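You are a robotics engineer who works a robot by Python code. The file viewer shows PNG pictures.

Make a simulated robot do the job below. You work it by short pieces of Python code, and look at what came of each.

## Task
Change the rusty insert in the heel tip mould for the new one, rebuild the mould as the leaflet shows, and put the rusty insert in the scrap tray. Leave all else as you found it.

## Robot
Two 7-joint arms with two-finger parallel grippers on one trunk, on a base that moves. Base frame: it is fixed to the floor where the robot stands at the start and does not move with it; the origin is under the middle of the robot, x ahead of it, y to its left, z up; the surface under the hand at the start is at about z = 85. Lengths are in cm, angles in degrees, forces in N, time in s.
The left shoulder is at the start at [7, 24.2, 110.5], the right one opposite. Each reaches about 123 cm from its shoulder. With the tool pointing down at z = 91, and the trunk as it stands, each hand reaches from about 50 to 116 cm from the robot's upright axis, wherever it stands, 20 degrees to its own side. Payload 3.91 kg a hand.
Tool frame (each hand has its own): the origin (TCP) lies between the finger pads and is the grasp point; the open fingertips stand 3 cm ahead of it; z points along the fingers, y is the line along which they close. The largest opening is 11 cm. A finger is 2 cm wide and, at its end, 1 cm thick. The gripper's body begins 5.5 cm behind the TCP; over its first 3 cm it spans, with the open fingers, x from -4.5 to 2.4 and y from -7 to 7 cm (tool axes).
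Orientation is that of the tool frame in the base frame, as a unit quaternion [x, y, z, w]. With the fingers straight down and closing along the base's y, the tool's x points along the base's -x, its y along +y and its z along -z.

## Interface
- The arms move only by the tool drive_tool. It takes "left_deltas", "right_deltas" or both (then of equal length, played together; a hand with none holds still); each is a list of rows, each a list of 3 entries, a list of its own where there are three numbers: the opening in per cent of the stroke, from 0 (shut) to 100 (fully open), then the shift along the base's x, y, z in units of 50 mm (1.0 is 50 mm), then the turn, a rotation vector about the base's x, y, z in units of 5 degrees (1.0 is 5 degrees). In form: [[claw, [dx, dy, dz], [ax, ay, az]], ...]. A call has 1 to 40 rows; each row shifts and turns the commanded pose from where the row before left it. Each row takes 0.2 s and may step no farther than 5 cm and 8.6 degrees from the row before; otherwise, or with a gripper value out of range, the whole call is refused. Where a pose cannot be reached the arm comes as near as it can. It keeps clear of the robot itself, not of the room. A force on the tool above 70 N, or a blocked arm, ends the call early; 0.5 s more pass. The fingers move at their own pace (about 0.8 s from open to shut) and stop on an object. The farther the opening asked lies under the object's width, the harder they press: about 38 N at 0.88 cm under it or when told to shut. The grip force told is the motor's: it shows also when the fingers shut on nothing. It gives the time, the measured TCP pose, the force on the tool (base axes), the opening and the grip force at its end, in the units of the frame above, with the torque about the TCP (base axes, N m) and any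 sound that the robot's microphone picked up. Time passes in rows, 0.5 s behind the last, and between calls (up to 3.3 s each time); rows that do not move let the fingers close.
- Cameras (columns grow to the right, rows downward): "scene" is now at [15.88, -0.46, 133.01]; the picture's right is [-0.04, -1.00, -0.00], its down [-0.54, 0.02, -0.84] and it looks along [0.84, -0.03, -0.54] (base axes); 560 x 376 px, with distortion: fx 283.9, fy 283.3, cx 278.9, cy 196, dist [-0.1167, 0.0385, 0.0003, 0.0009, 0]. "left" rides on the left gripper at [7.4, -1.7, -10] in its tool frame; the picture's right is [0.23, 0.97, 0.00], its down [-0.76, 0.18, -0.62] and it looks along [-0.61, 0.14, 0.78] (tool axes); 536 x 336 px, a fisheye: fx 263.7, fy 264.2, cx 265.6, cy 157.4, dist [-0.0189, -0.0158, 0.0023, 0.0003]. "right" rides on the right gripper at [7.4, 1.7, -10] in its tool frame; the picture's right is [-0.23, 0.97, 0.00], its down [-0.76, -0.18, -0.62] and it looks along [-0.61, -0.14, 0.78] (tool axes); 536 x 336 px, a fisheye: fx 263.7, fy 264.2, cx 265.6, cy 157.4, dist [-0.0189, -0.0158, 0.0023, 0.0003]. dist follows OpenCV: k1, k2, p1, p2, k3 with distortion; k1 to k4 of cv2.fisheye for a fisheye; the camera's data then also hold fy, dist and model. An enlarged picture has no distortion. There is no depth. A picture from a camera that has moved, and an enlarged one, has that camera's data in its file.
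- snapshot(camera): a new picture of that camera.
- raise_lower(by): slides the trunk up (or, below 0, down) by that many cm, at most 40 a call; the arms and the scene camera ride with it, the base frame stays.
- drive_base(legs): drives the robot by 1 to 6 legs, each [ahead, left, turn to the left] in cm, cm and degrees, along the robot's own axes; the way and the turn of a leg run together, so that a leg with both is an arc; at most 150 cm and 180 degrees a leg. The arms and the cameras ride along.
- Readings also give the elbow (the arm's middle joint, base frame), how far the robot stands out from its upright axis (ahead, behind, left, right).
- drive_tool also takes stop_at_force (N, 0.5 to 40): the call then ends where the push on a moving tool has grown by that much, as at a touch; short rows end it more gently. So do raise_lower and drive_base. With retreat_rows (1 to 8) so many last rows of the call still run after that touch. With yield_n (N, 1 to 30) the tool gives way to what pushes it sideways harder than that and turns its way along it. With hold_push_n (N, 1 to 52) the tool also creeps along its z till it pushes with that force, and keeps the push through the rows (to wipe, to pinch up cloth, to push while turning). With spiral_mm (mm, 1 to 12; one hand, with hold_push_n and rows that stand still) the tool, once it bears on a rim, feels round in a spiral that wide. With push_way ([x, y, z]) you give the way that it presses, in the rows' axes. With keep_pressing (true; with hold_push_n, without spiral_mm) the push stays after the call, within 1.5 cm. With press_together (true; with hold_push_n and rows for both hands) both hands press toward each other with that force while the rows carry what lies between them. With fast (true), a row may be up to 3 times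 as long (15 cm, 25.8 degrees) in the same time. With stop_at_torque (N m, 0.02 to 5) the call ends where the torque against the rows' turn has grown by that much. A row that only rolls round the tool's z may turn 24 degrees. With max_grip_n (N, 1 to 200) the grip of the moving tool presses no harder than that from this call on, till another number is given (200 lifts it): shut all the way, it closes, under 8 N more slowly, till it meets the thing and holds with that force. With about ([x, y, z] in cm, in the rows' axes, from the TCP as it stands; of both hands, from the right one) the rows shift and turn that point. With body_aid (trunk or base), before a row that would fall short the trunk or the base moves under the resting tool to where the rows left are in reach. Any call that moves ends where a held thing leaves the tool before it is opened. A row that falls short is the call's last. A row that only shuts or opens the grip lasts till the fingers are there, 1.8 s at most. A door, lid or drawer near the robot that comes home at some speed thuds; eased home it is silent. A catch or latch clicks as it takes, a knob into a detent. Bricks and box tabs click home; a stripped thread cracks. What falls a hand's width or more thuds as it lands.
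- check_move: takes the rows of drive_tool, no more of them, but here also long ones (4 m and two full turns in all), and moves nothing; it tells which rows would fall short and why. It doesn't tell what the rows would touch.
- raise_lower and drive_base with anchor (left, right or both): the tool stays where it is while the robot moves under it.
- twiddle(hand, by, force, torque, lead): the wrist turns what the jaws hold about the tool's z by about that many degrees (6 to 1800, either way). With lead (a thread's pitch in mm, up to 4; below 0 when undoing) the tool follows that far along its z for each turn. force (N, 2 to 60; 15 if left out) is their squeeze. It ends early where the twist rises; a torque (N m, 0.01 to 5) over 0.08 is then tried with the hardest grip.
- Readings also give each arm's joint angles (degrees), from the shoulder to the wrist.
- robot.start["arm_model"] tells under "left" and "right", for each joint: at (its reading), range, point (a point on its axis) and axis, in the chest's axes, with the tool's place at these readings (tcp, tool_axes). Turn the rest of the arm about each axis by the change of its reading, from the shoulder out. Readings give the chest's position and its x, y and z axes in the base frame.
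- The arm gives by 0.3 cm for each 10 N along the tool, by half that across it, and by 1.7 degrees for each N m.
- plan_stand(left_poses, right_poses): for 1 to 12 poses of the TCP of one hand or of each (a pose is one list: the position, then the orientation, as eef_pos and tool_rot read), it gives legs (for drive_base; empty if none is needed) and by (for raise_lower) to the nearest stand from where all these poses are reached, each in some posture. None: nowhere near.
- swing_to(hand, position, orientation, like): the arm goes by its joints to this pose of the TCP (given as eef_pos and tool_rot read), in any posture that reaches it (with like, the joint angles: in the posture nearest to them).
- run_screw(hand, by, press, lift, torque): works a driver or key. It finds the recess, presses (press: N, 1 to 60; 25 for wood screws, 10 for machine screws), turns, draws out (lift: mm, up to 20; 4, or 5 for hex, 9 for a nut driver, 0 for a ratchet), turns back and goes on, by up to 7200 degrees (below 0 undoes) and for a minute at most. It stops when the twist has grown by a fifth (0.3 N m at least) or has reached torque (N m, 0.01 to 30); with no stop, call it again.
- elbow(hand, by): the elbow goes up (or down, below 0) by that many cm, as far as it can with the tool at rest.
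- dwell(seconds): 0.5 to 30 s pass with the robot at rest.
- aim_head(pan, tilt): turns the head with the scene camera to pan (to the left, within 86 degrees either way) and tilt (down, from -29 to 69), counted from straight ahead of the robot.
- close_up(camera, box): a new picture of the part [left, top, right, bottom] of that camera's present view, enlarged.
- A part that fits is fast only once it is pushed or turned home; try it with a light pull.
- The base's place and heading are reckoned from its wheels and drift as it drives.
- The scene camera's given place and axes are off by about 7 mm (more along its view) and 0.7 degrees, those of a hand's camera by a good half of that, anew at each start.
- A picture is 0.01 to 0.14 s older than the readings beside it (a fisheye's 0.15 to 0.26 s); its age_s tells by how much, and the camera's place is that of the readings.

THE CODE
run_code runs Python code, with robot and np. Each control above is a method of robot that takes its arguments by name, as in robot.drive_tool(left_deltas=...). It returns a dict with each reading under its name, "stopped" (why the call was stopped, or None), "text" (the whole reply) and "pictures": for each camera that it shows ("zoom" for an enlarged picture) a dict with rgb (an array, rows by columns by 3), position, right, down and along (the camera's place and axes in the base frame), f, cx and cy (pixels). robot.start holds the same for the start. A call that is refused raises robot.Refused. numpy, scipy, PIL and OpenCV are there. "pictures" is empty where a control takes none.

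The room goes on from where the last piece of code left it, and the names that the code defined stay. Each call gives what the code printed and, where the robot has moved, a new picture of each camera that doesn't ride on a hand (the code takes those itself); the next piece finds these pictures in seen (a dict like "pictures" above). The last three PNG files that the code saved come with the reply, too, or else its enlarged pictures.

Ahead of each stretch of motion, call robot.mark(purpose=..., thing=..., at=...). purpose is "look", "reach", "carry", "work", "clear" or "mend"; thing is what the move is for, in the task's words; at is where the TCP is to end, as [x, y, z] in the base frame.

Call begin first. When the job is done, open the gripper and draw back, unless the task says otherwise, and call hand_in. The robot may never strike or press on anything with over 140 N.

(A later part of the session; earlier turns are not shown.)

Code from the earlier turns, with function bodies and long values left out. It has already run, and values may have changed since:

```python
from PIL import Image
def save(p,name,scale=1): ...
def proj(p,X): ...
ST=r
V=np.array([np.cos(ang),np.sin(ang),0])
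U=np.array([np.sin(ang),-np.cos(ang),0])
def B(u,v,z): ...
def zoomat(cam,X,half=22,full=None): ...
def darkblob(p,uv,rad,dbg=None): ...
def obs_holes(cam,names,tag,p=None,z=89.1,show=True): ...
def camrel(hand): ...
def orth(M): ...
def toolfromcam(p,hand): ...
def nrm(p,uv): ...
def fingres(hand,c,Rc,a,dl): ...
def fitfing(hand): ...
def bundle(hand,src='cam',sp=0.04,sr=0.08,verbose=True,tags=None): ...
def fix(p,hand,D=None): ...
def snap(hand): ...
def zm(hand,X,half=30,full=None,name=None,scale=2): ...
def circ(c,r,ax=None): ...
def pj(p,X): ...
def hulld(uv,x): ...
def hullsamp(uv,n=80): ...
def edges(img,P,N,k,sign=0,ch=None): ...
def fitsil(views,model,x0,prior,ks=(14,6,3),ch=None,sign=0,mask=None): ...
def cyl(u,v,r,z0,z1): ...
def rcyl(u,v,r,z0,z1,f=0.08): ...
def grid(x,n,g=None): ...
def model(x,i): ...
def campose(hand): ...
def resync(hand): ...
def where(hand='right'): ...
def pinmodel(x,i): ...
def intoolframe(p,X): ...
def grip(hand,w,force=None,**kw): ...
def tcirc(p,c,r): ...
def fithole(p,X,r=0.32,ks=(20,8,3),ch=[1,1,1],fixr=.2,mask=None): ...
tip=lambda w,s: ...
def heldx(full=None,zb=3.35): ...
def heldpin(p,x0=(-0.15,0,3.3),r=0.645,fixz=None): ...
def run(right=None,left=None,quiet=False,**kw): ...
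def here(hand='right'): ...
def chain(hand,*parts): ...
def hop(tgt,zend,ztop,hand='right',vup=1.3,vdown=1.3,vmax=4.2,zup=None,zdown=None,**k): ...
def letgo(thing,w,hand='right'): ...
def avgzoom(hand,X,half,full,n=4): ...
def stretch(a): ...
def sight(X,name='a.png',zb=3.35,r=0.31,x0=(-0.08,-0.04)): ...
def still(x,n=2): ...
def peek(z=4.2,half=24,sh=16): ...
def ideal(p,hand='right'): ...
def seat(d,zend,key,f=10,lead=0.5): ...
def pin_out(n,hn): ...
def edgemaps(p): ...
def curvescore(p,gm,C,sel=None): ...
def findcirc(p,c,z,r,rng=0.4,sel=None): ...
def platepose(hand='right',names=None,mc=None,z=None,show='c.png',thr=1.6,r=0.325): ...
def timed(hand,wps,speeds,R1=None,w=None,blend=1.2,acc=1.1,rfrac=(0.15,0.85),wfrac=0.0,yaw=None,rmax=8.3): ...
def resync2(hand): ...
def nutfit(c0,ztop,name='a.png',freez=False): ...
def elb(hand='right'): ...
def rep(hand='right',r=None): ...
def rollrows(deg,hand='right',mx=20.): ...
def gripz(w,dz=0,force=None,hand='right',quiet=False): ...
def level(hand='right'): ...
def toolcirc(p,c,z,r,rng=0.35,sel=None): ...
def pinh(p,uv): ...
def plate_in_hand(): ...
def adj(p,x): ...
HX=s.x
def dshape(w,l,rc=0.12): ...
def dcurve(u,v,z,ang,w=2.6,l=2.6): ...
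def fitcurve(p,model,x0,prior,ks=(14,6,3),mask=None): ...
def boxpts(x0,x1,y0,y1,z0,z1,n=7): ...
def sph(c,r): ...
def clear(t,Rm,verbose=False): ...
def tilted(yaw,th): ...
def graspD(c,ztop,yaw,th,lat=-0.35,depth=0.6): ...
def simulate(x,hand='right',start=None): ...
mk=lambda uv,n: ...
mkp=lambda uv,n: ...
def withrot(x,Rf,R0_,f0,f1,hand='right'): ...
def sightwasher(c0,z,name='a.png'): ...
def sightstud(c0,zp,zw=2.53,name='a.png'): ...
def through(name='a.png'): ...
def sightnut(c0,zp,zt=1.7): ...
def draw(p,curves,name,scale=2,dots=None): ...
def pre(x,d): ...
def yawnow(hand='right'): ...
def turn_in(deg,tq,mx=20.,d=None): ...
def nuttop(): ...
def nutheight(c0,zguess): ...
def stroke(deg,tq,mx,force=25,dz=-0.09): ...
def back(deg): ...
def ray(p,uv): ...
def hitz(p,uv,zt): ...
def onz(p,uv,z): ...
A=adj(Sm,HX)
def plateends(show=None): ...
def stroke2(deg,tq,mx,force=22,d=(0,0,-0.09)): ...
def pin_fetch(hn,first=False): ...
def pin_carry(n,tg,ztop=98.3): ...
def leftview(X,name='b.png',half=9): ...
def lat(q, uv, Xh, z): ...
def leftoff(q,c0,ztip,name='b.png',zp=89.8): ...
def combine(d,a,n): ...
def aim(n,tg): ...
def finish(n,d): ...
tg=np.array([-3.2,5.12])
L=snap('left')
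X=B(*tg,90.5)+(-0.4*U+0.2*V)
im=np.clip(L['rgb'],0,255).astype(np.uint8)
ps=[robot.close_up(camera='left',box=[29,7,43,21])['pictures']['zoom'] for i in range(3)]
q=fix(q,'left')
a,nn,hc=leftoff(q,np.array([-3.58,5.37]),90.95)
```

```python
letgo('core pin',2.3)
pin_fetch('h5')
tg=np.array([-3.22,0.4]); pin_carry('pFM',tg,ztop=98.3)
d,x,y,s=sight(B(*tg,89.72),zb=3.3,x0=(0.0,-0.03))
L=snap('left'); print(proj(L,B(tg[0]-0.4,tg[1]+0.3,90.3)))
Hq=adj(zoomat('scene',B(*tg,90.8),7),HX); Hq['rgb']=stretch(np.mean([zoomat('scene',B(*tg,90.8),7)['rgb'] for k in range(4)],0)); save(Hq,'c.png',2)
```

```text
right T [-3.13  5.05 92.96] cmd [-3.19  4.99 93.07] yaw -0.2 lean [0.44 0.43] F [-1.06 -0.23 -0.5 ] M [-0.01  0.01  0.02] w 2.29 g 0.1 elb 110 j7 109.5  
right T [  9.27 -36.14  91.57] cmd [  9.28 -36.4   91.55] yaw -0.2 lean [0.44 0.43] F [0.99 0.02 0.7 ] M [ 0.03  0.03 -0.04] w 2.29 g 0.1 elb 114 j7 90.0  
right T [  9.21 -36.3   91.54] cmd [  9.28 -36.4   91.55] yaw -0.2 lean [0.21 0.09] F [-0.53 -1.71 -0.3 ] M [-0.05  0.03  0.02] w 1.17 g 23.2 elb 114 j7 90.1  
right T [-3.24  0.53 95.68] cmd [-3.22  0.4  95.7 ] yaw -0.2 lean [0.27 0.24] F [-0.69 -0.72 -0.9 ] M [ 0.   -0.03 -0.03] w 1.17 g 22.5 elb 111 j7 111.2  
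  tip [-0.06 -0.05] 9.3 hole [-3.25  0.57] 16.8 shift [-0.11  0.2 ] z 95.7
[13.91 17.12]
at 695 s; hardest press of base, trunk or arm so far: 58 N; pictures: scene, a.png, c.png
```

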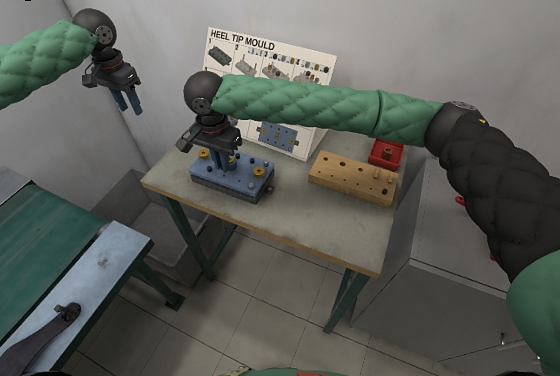

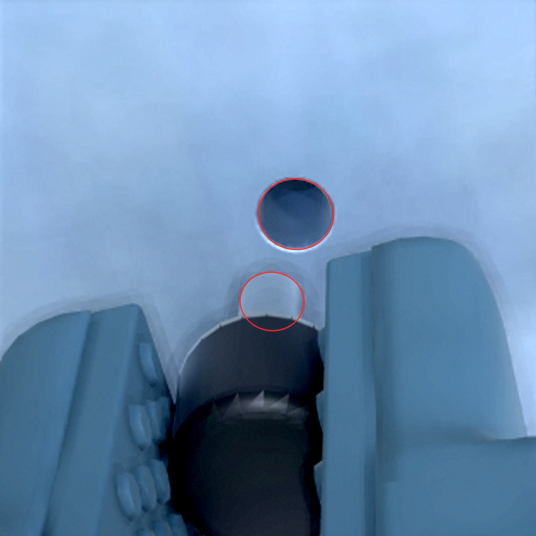

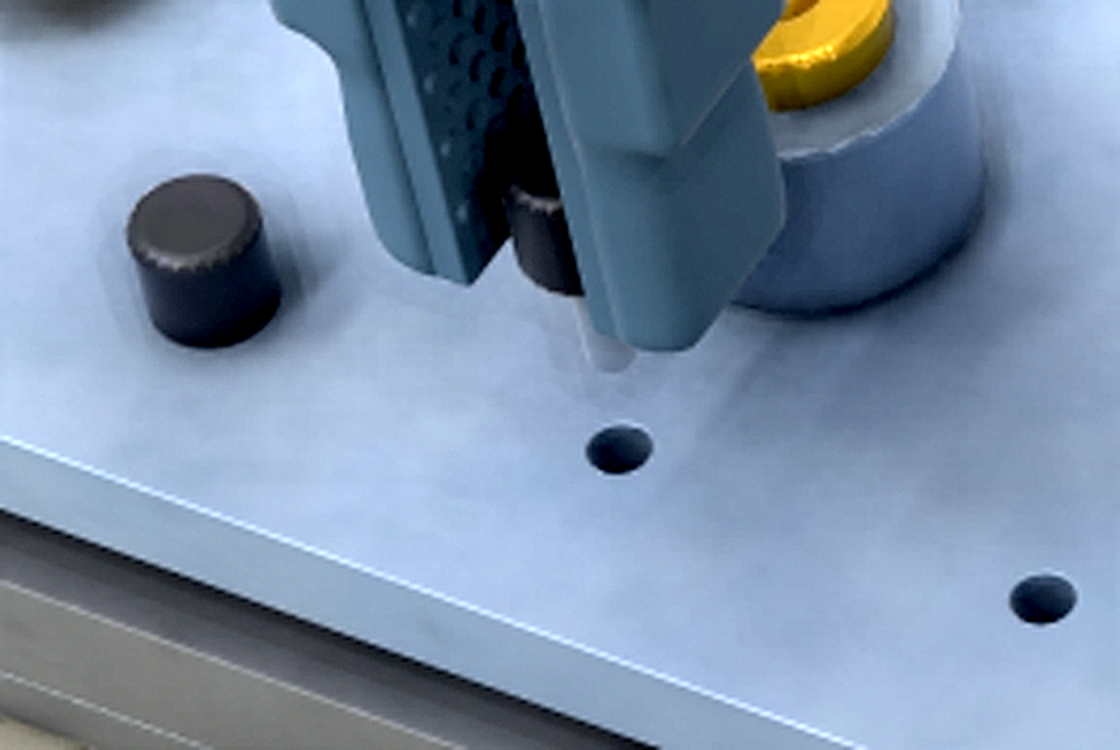

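```python
hc=onz(Hq,np.array([619,449])/2-0.25,89.8)[:2]; print(hc)
for uv in [(584,345),(589,362),(636,355),(611,371),(578,310)]: print(uv,lat(Hq,np.array(uv)/2-0.25,hc,0))
```

```text
[-3.29  0.57]
(584, 345) (np.float64(0.08923958411479216), array([-0.65,  0.76]), np.float64(91.30335014089977))
(589, 362) (np.float64(0.08134953968340479), array([-0.65,  0.76]), np.float64(91.06302986225631))
(636, 355) (np.float64(-0.35821764398194467), array([-0.65,  0.76]), np.float64(91.0192846616363))
(611, 371) (np.float64(-0.09769710504003193), array([-0.65,  0.76]), np.float64(90.87866239566543))
(578, 310) (np.float64(0.06695404174430489), array([-0.65,  0.76]), np.float64(91.78197054044988))
at 695 s; hardest press of base, trunk or arm so far: 58 N; pictures: none, as the robot has not moved
```

```python
finish('pFM',[-0.05,0.18])
```

```text
right T [-3.38  0.78 92.75] cmd [-3.27  0.58 92.85] yaw -0.2 lean [ 0.26 -0.02] F [-0.49 -3.41  2.6 ] M [-0.09  0.01  0.01] w 1.17 g 22.9 elb 110 j7 110.6  
True
at 696 s; hardest press of base, trunk or arm so far: 58 N; pictures: scene, a.png
```

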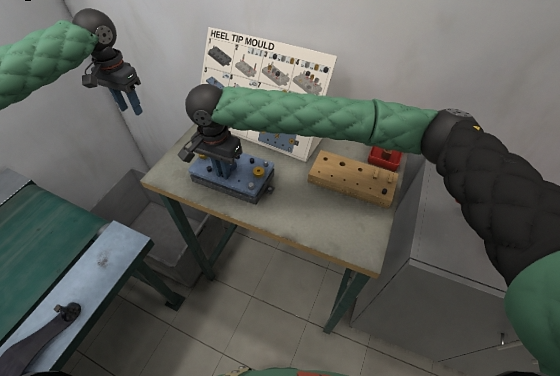

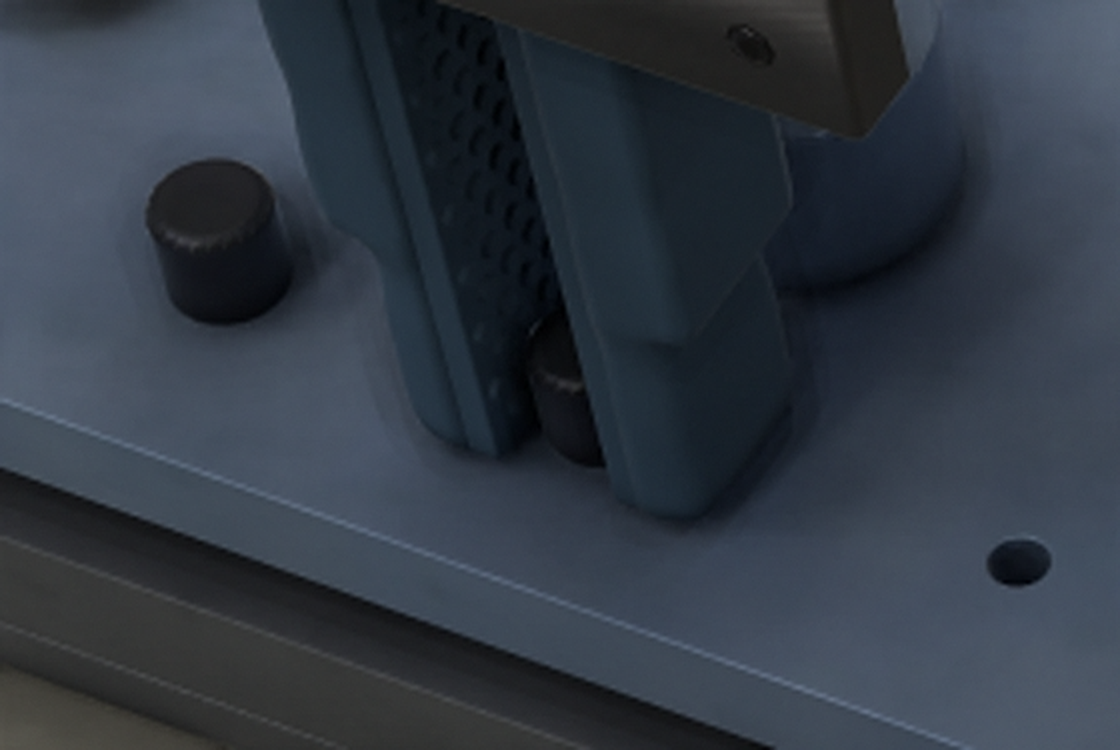

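```python
letgo('core pin',2.3)
pin_fetch('h6')
tg=np.array([-3.3,-4.14]); pin_carry('pFR',tg,ztop=98.0)
d,x,y,s=sight(B(*tg,89.72),zb=3.3,x0=(0.0,-0.03))
Hq=adj(zoomat('scene',B(*tg,90.8),7),HX); Hq['rgb']=stretch(np.mean([zoomat('scene',B(*tg,90.8),7)['rgb'] for k in range(4)],0)); save(Hq,'c.png',2)
```

```text
right T [-3.35  0.78 92.71] cmd [-3.27  0.58 92.85] yaw -0.2 lean [ 0.26 -0.02] F [ 0.38 -1.05  1.2 ] M [ 0.01  0.04 -0.04] w 2.25 g 0.1 elb 110 j7 110.5  
right T [  9.   -39.75  91.47] cmd [  9.24 -39.96  91.55] yaw -0.1 lean [0.42 0.18] F [-1.26 -0.59 -0.3 ] M [-0.04 -0.01 -0.01] w 2.25 g 0.1 elb 115 j7 88.1  
right T [  9.17 -39.85  91.53] cmd [  9.24 -39.96  91.55] yaw -0.1 lean [0.42 0.18] F [ 0.04 -1.98  0.6 ] M [-0.09  0.03  0.01] w 1.19 g 23.3 elb 115 j7 88.0  
right T [-3.51 -3.91 95.58] cmd [-3.3  -4.14 95.7 ] yaw -0.1 lean [0.42 0.18] F [ 0.14  0.   -0.2 ] M [ 0.01 -0.01  0.01] w 1.19 g 23.4 elb 110 j7 112.0  
  tip [-0.01 -0.1 ] 9.2 hole [-3.19 -4.18] 18.1 shift [0.08 0.04] z 95.7
at 707 s; hardest press of base, trunk or arm so far: 58 N; pictures: scene, a.png, c.png
```

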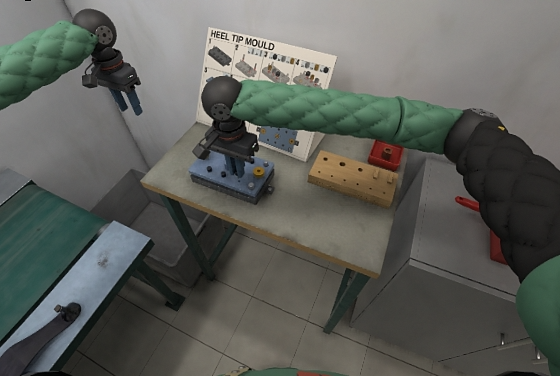

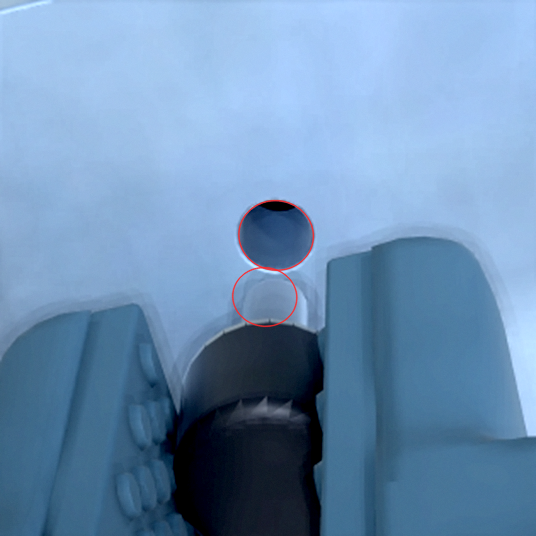

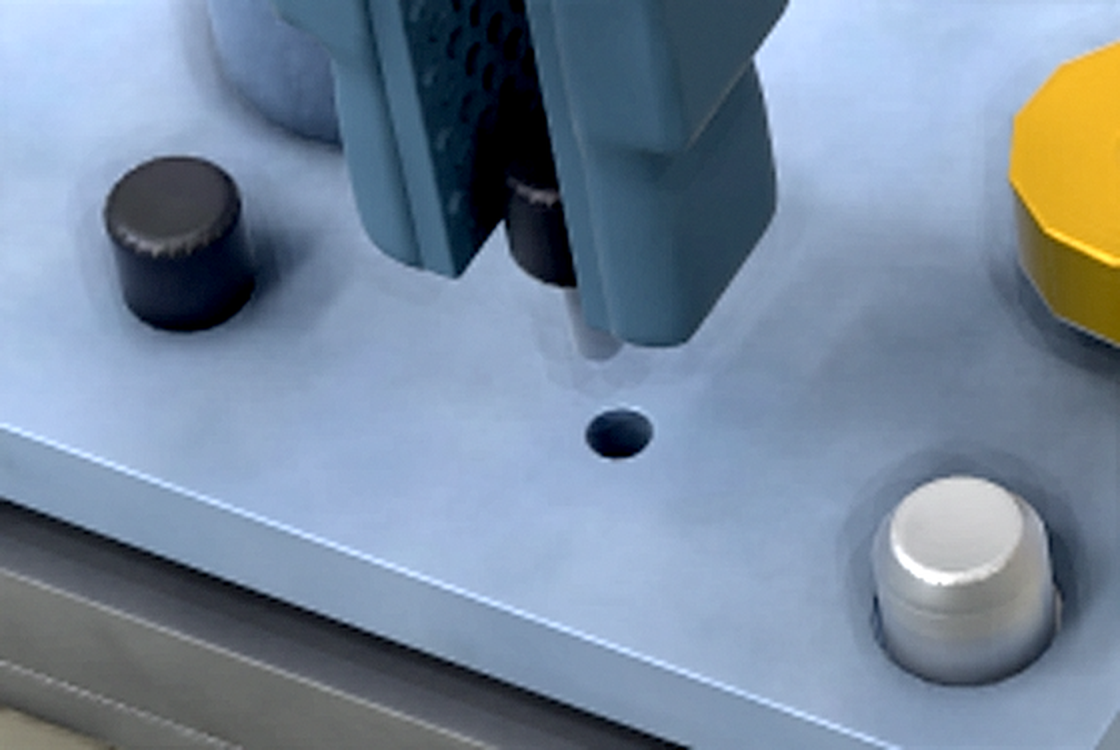

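```python
finish('pFR',[0.0,-0.02])
```

```text
right T [-3.48 -3.92 92.97] cmd [-3.3  -4.16 92.85] yaw -0.2 lean [0.59 0.37] F [1.1  1.44 2.5 ] M [ 0.04 -0.05  0.02] w 1.19 g 22.7 elb 109 j7 111.5  
True
at 709 s; hardest press of base, trunk or arm so far: 58 N; pictures: scene, a.png
```

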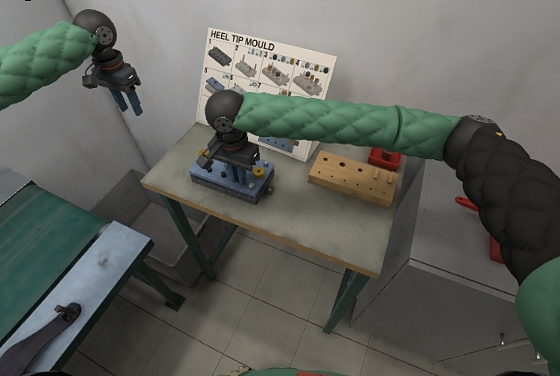

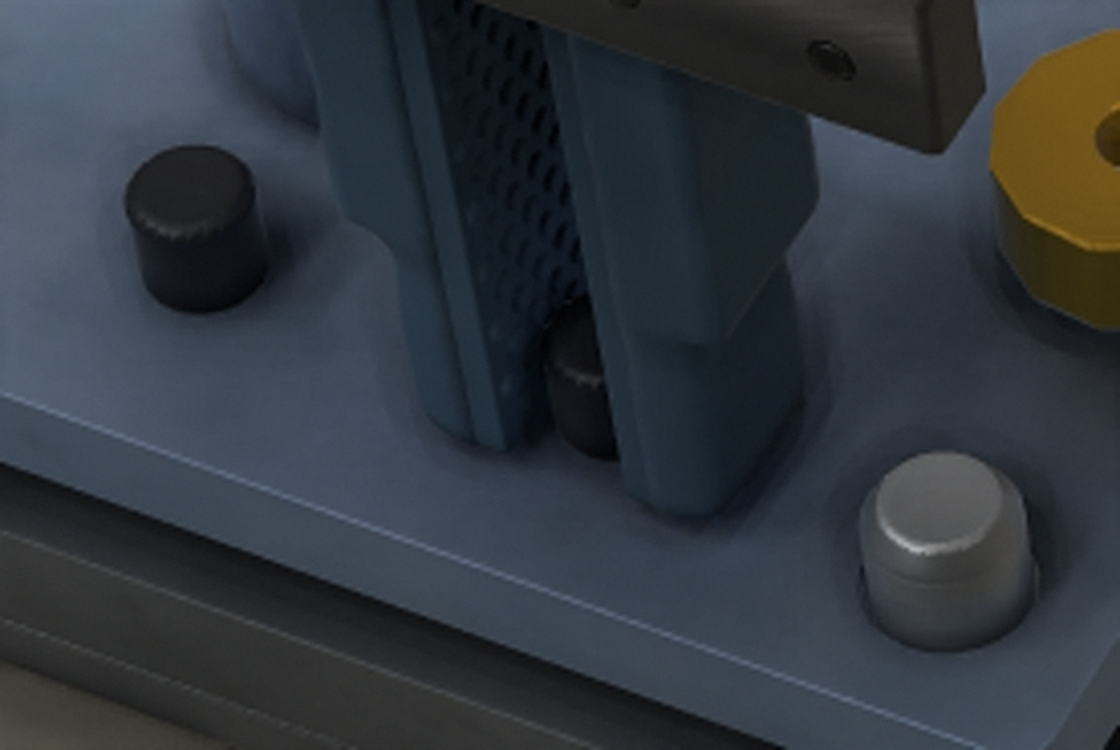

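```python
end=B(-8,-22,106)
robot.mark(purpose='clear',thing='core pin',at=end.tolist())
grip('right',2.3)
c=here()
r=run(right=still(timed('right',[B(c[0],c[1],98),end],[1.3,3.5],w=6,wfrac=0.25,blend=2.0),2))
H5=zoomat('scene',B(0.3,0.5,88.8),36); H5['rgb']=stretch(np.mean([zoomat('scene',B(0.3,0.5,88.8),36)['rgb'] for i in range(5)],0))
Image.fromarray(np.clip(H5['rgb'],0,255).astype(np.uint8)).resize((1400,940),Image.BICUBIC).save('a.png')
Hl=zoomat('scene',B(20,-2,98),75); save(Hl,'b.png',2)
save(snap('right'),'c.png',2)
```

```text
right T [-3.45 -3.92 92.93] cmd [-3.3  -4.16 92.85] yaw -0.2 lean [0.48 0.33] F [0.63 0.37 0.1 ] M [ 0.02 -0.01  0.03] w 2.29 g 0.0 elb 109 j7 111.4  
right T [ -8.04 -21.86 106.02] cmd [ -8. -22. 106.] yaw -0.2 lean [0.54 0.48] F [-0.27 -0.57  0.  ] M [-0.05  0.02  0.01] w 5.94 g 0.1 elb 118 j7 120.2
at 713 s; hardest press of base, trunk or arm so far: 58 N; pictures: scene, a.png, b.png, c.png
```

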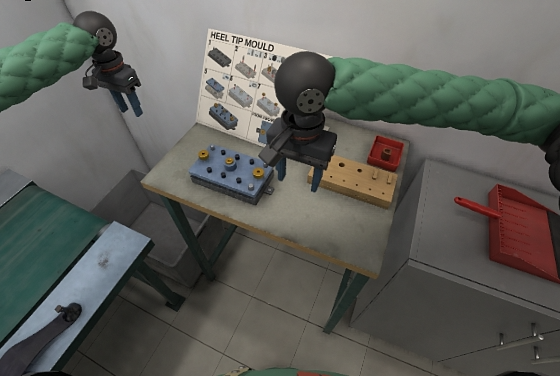

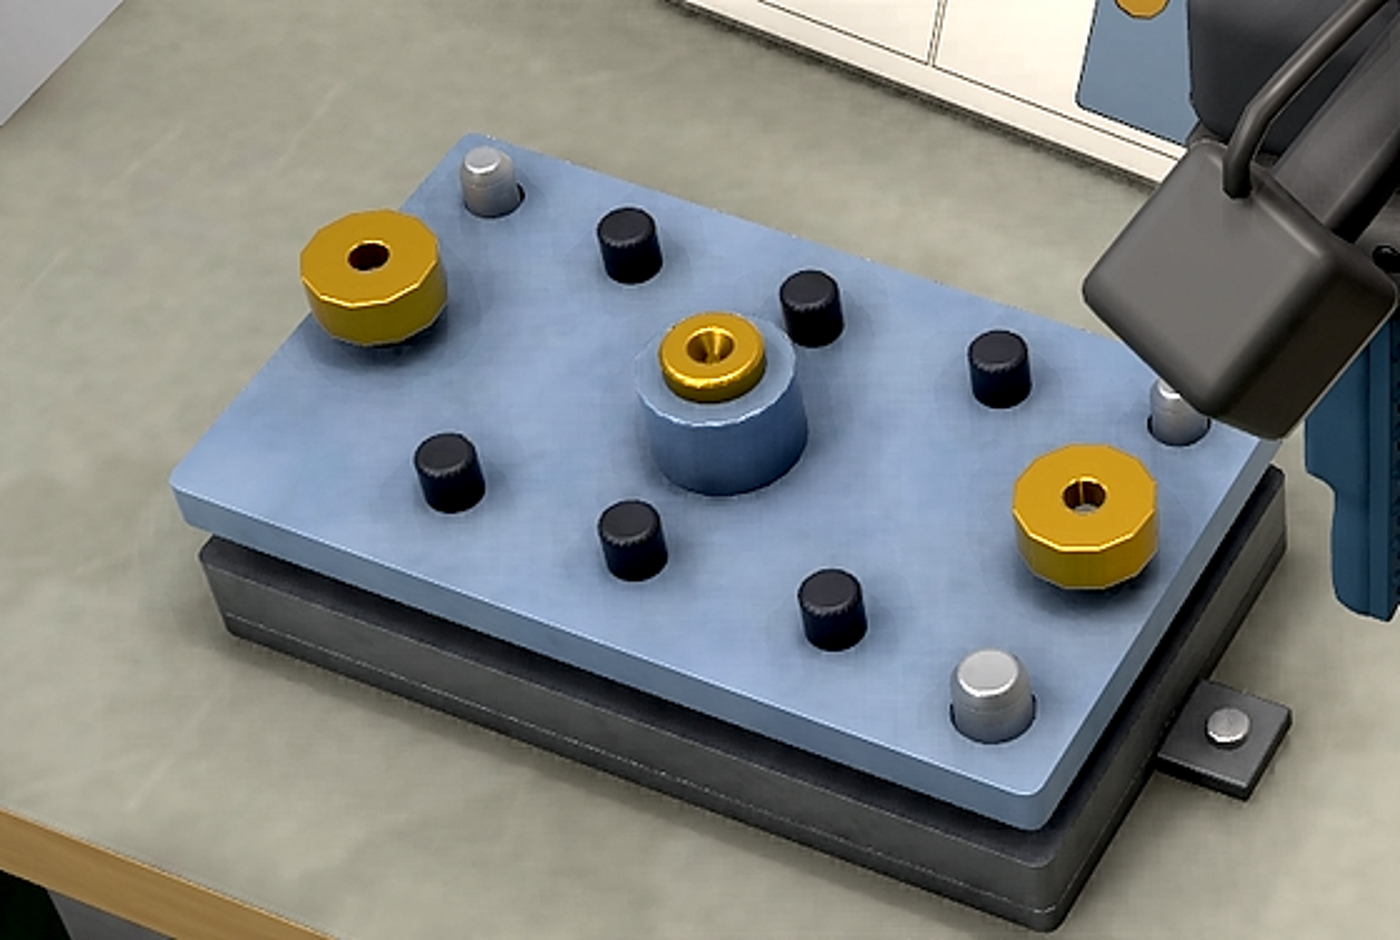

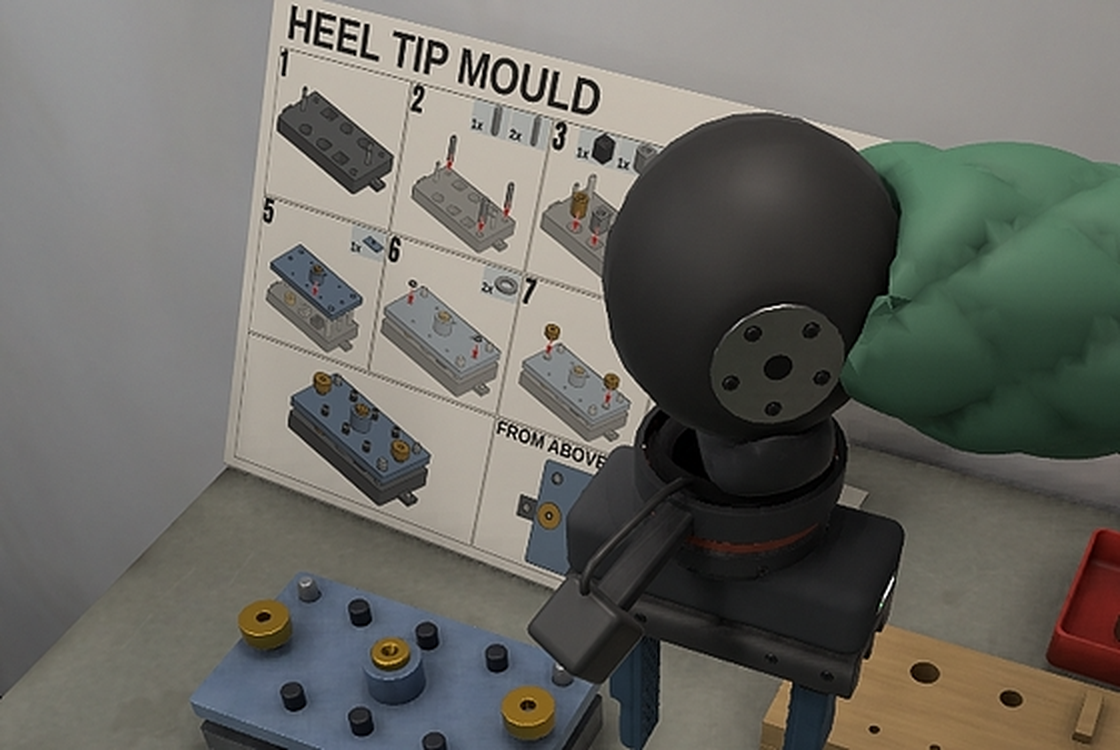

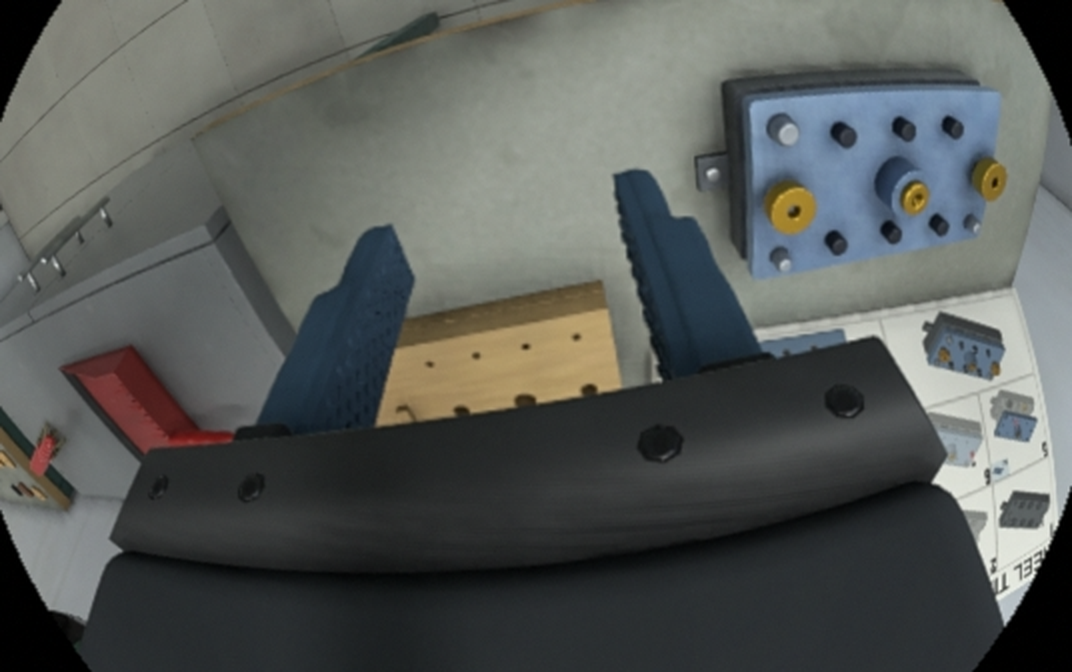

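```python
Bn=adj(H5,HX)
oldp={'pFL':(372,375),'pFM':(582,438),'pFR':(801,503),'pBL':(586,160),'pBM':(788,215),'pBR':(996,272),'nutL':(293,175),'nutR':(1089,398),'sprue':(672,247),'gFR':(982,578),'gBL':(432,97)}
newp={'pFL':(445,454),'pFM':(630,522),'pFR':(830,591),'pBL':(627,228),'pBM':(810,290),'pBR':(998,351),'nutL':(369,255),'nutR':(1084,494),'sprue':(711,348),'gFR':(989,672),'gBL':(483,159)}
z0={'p':90.96,'n':91.85,'s':92.6,'g':91.2}
for k in oldp:
    z=z0[k[0]]; a=onz(A,np.array(oldp[k])/2.5,z); b=onz(Bn,np.array(newp[k])/2.5,z); print(k,a[:2],'moved',(b-a)[:2])
save(zoomat('scene',B(16,-36,88),45),'a.png',2)
QL=leftview(B(0.2,9.2,90.5),name='b.png',half=22)
print(ST['text'])
```

```text
pFL [-3.19  5.09] moved [-0.02 -0.01]
pFM [-3.24  0.49] moved [-0.08  0.05]
pFR [-3.28 -4.11] moved [-0.06 -0.03]
pBL [4.2  5.08] moved [-0.04 -0.05]
pBM [4.17 0.47] moved [-0.1  -0.07]
pBR [ 4.12 -4.12] moved [-0.08 -0.07]
nutL [0.5  9.15] moved [-0.01 -0.04]
nutR [ 0.38 -8.1 ] moved [-0.01 -0.01]
sprue [0.48 0.5 ] moved [-0.11 -0.02]
gFR [-4.05 -8.21] moved [-0.07  0.04]
gBL [4.56 8.86] moved [0.04 0.09]
time_s: 713.2
left_eef_pos: [121.21, 15.94, 103.06]
left_tool_rot: [0.392, 0.92, 0.0, -0.001]
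left_wrist_force: [0.2, -0.7, -0.2]
left_mean force: [-0.29, 0.44, 0.06]
left_ft_torque: [0.0, -0.02, 0.03]
left_width: 4.54
left_grip_force: 0.0
left_joint angles: [72.9, 58.7, -71.7, 97.1, 81.4, -94.4, 12.9]
left_elbow: [91.68, 57.04, 119.64]
right_eef_pos: [77.32, -14.89, 106.02]
right_tool_rot: [0.394, 0.919, 0.002, 0.006]
right_wrist_force: [-0.6, -0.2, 0.0]
right_mean force: [-0.28, -0.26, -0.05]
right_ft_torque: [-0.02, 0.05, 0.01]
right_width: 5.94
right_grip_force: 0.1
right_joint angles: [76.6, 35.7, -79.0, 133.7, 83.0, -99.6, 120.2]
right_elbow: [58.75, -60.98, 117.55]
right joints allow a turn about the tool's z of: [50.0, -290.0]
trunk travel left (down, up): [-71.7, 22.3]
robot x, y, heading: [31.35, 7.63, -22.2]
stands out: [86.0, 27.0, 78.0, 61.0]
chest position: [32.25, 7.46, 127.28]
chest axes: [[0.9246, -0.3807, -0.0093], [0.3807, 0.9247, -0.0021], [0.0094, -0.0016, 1.0]]
head pan, tilt: [-0.1, 51.9]
hardest press of base, trunk or arm so far: 58 N
stops so far: 1
at 713 s; hardest press of base, trunk or arm so far: 58 N; pictures: a.png, b.png
```

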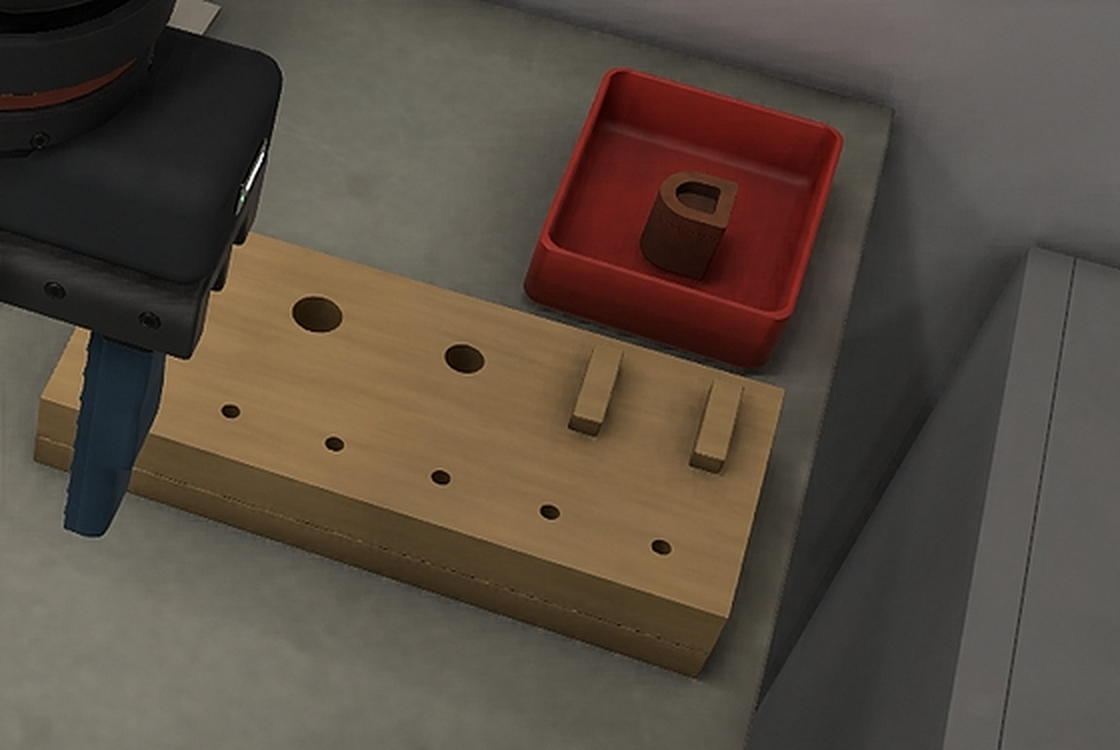

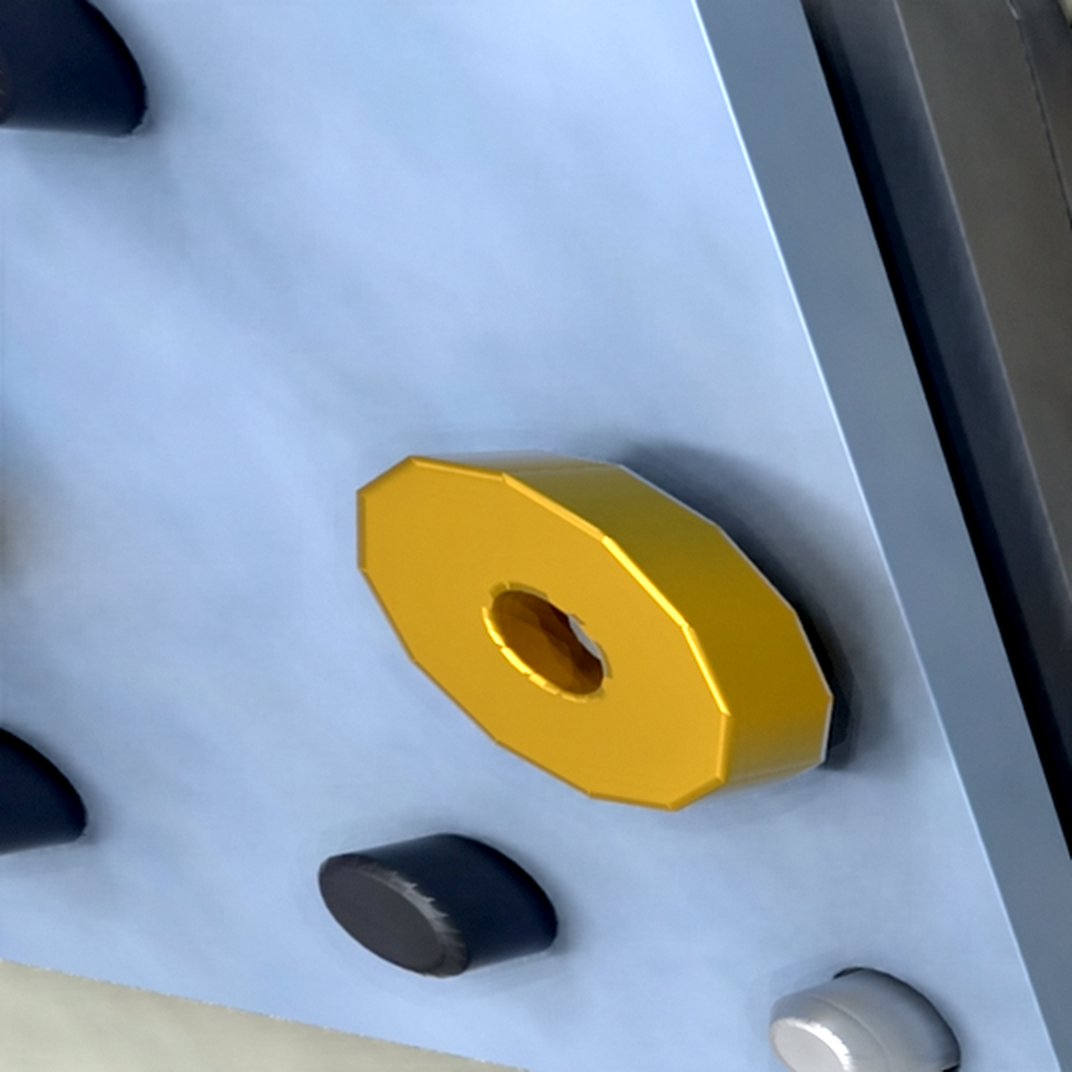

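Request:
hand_in()

```text
Handed in.
```

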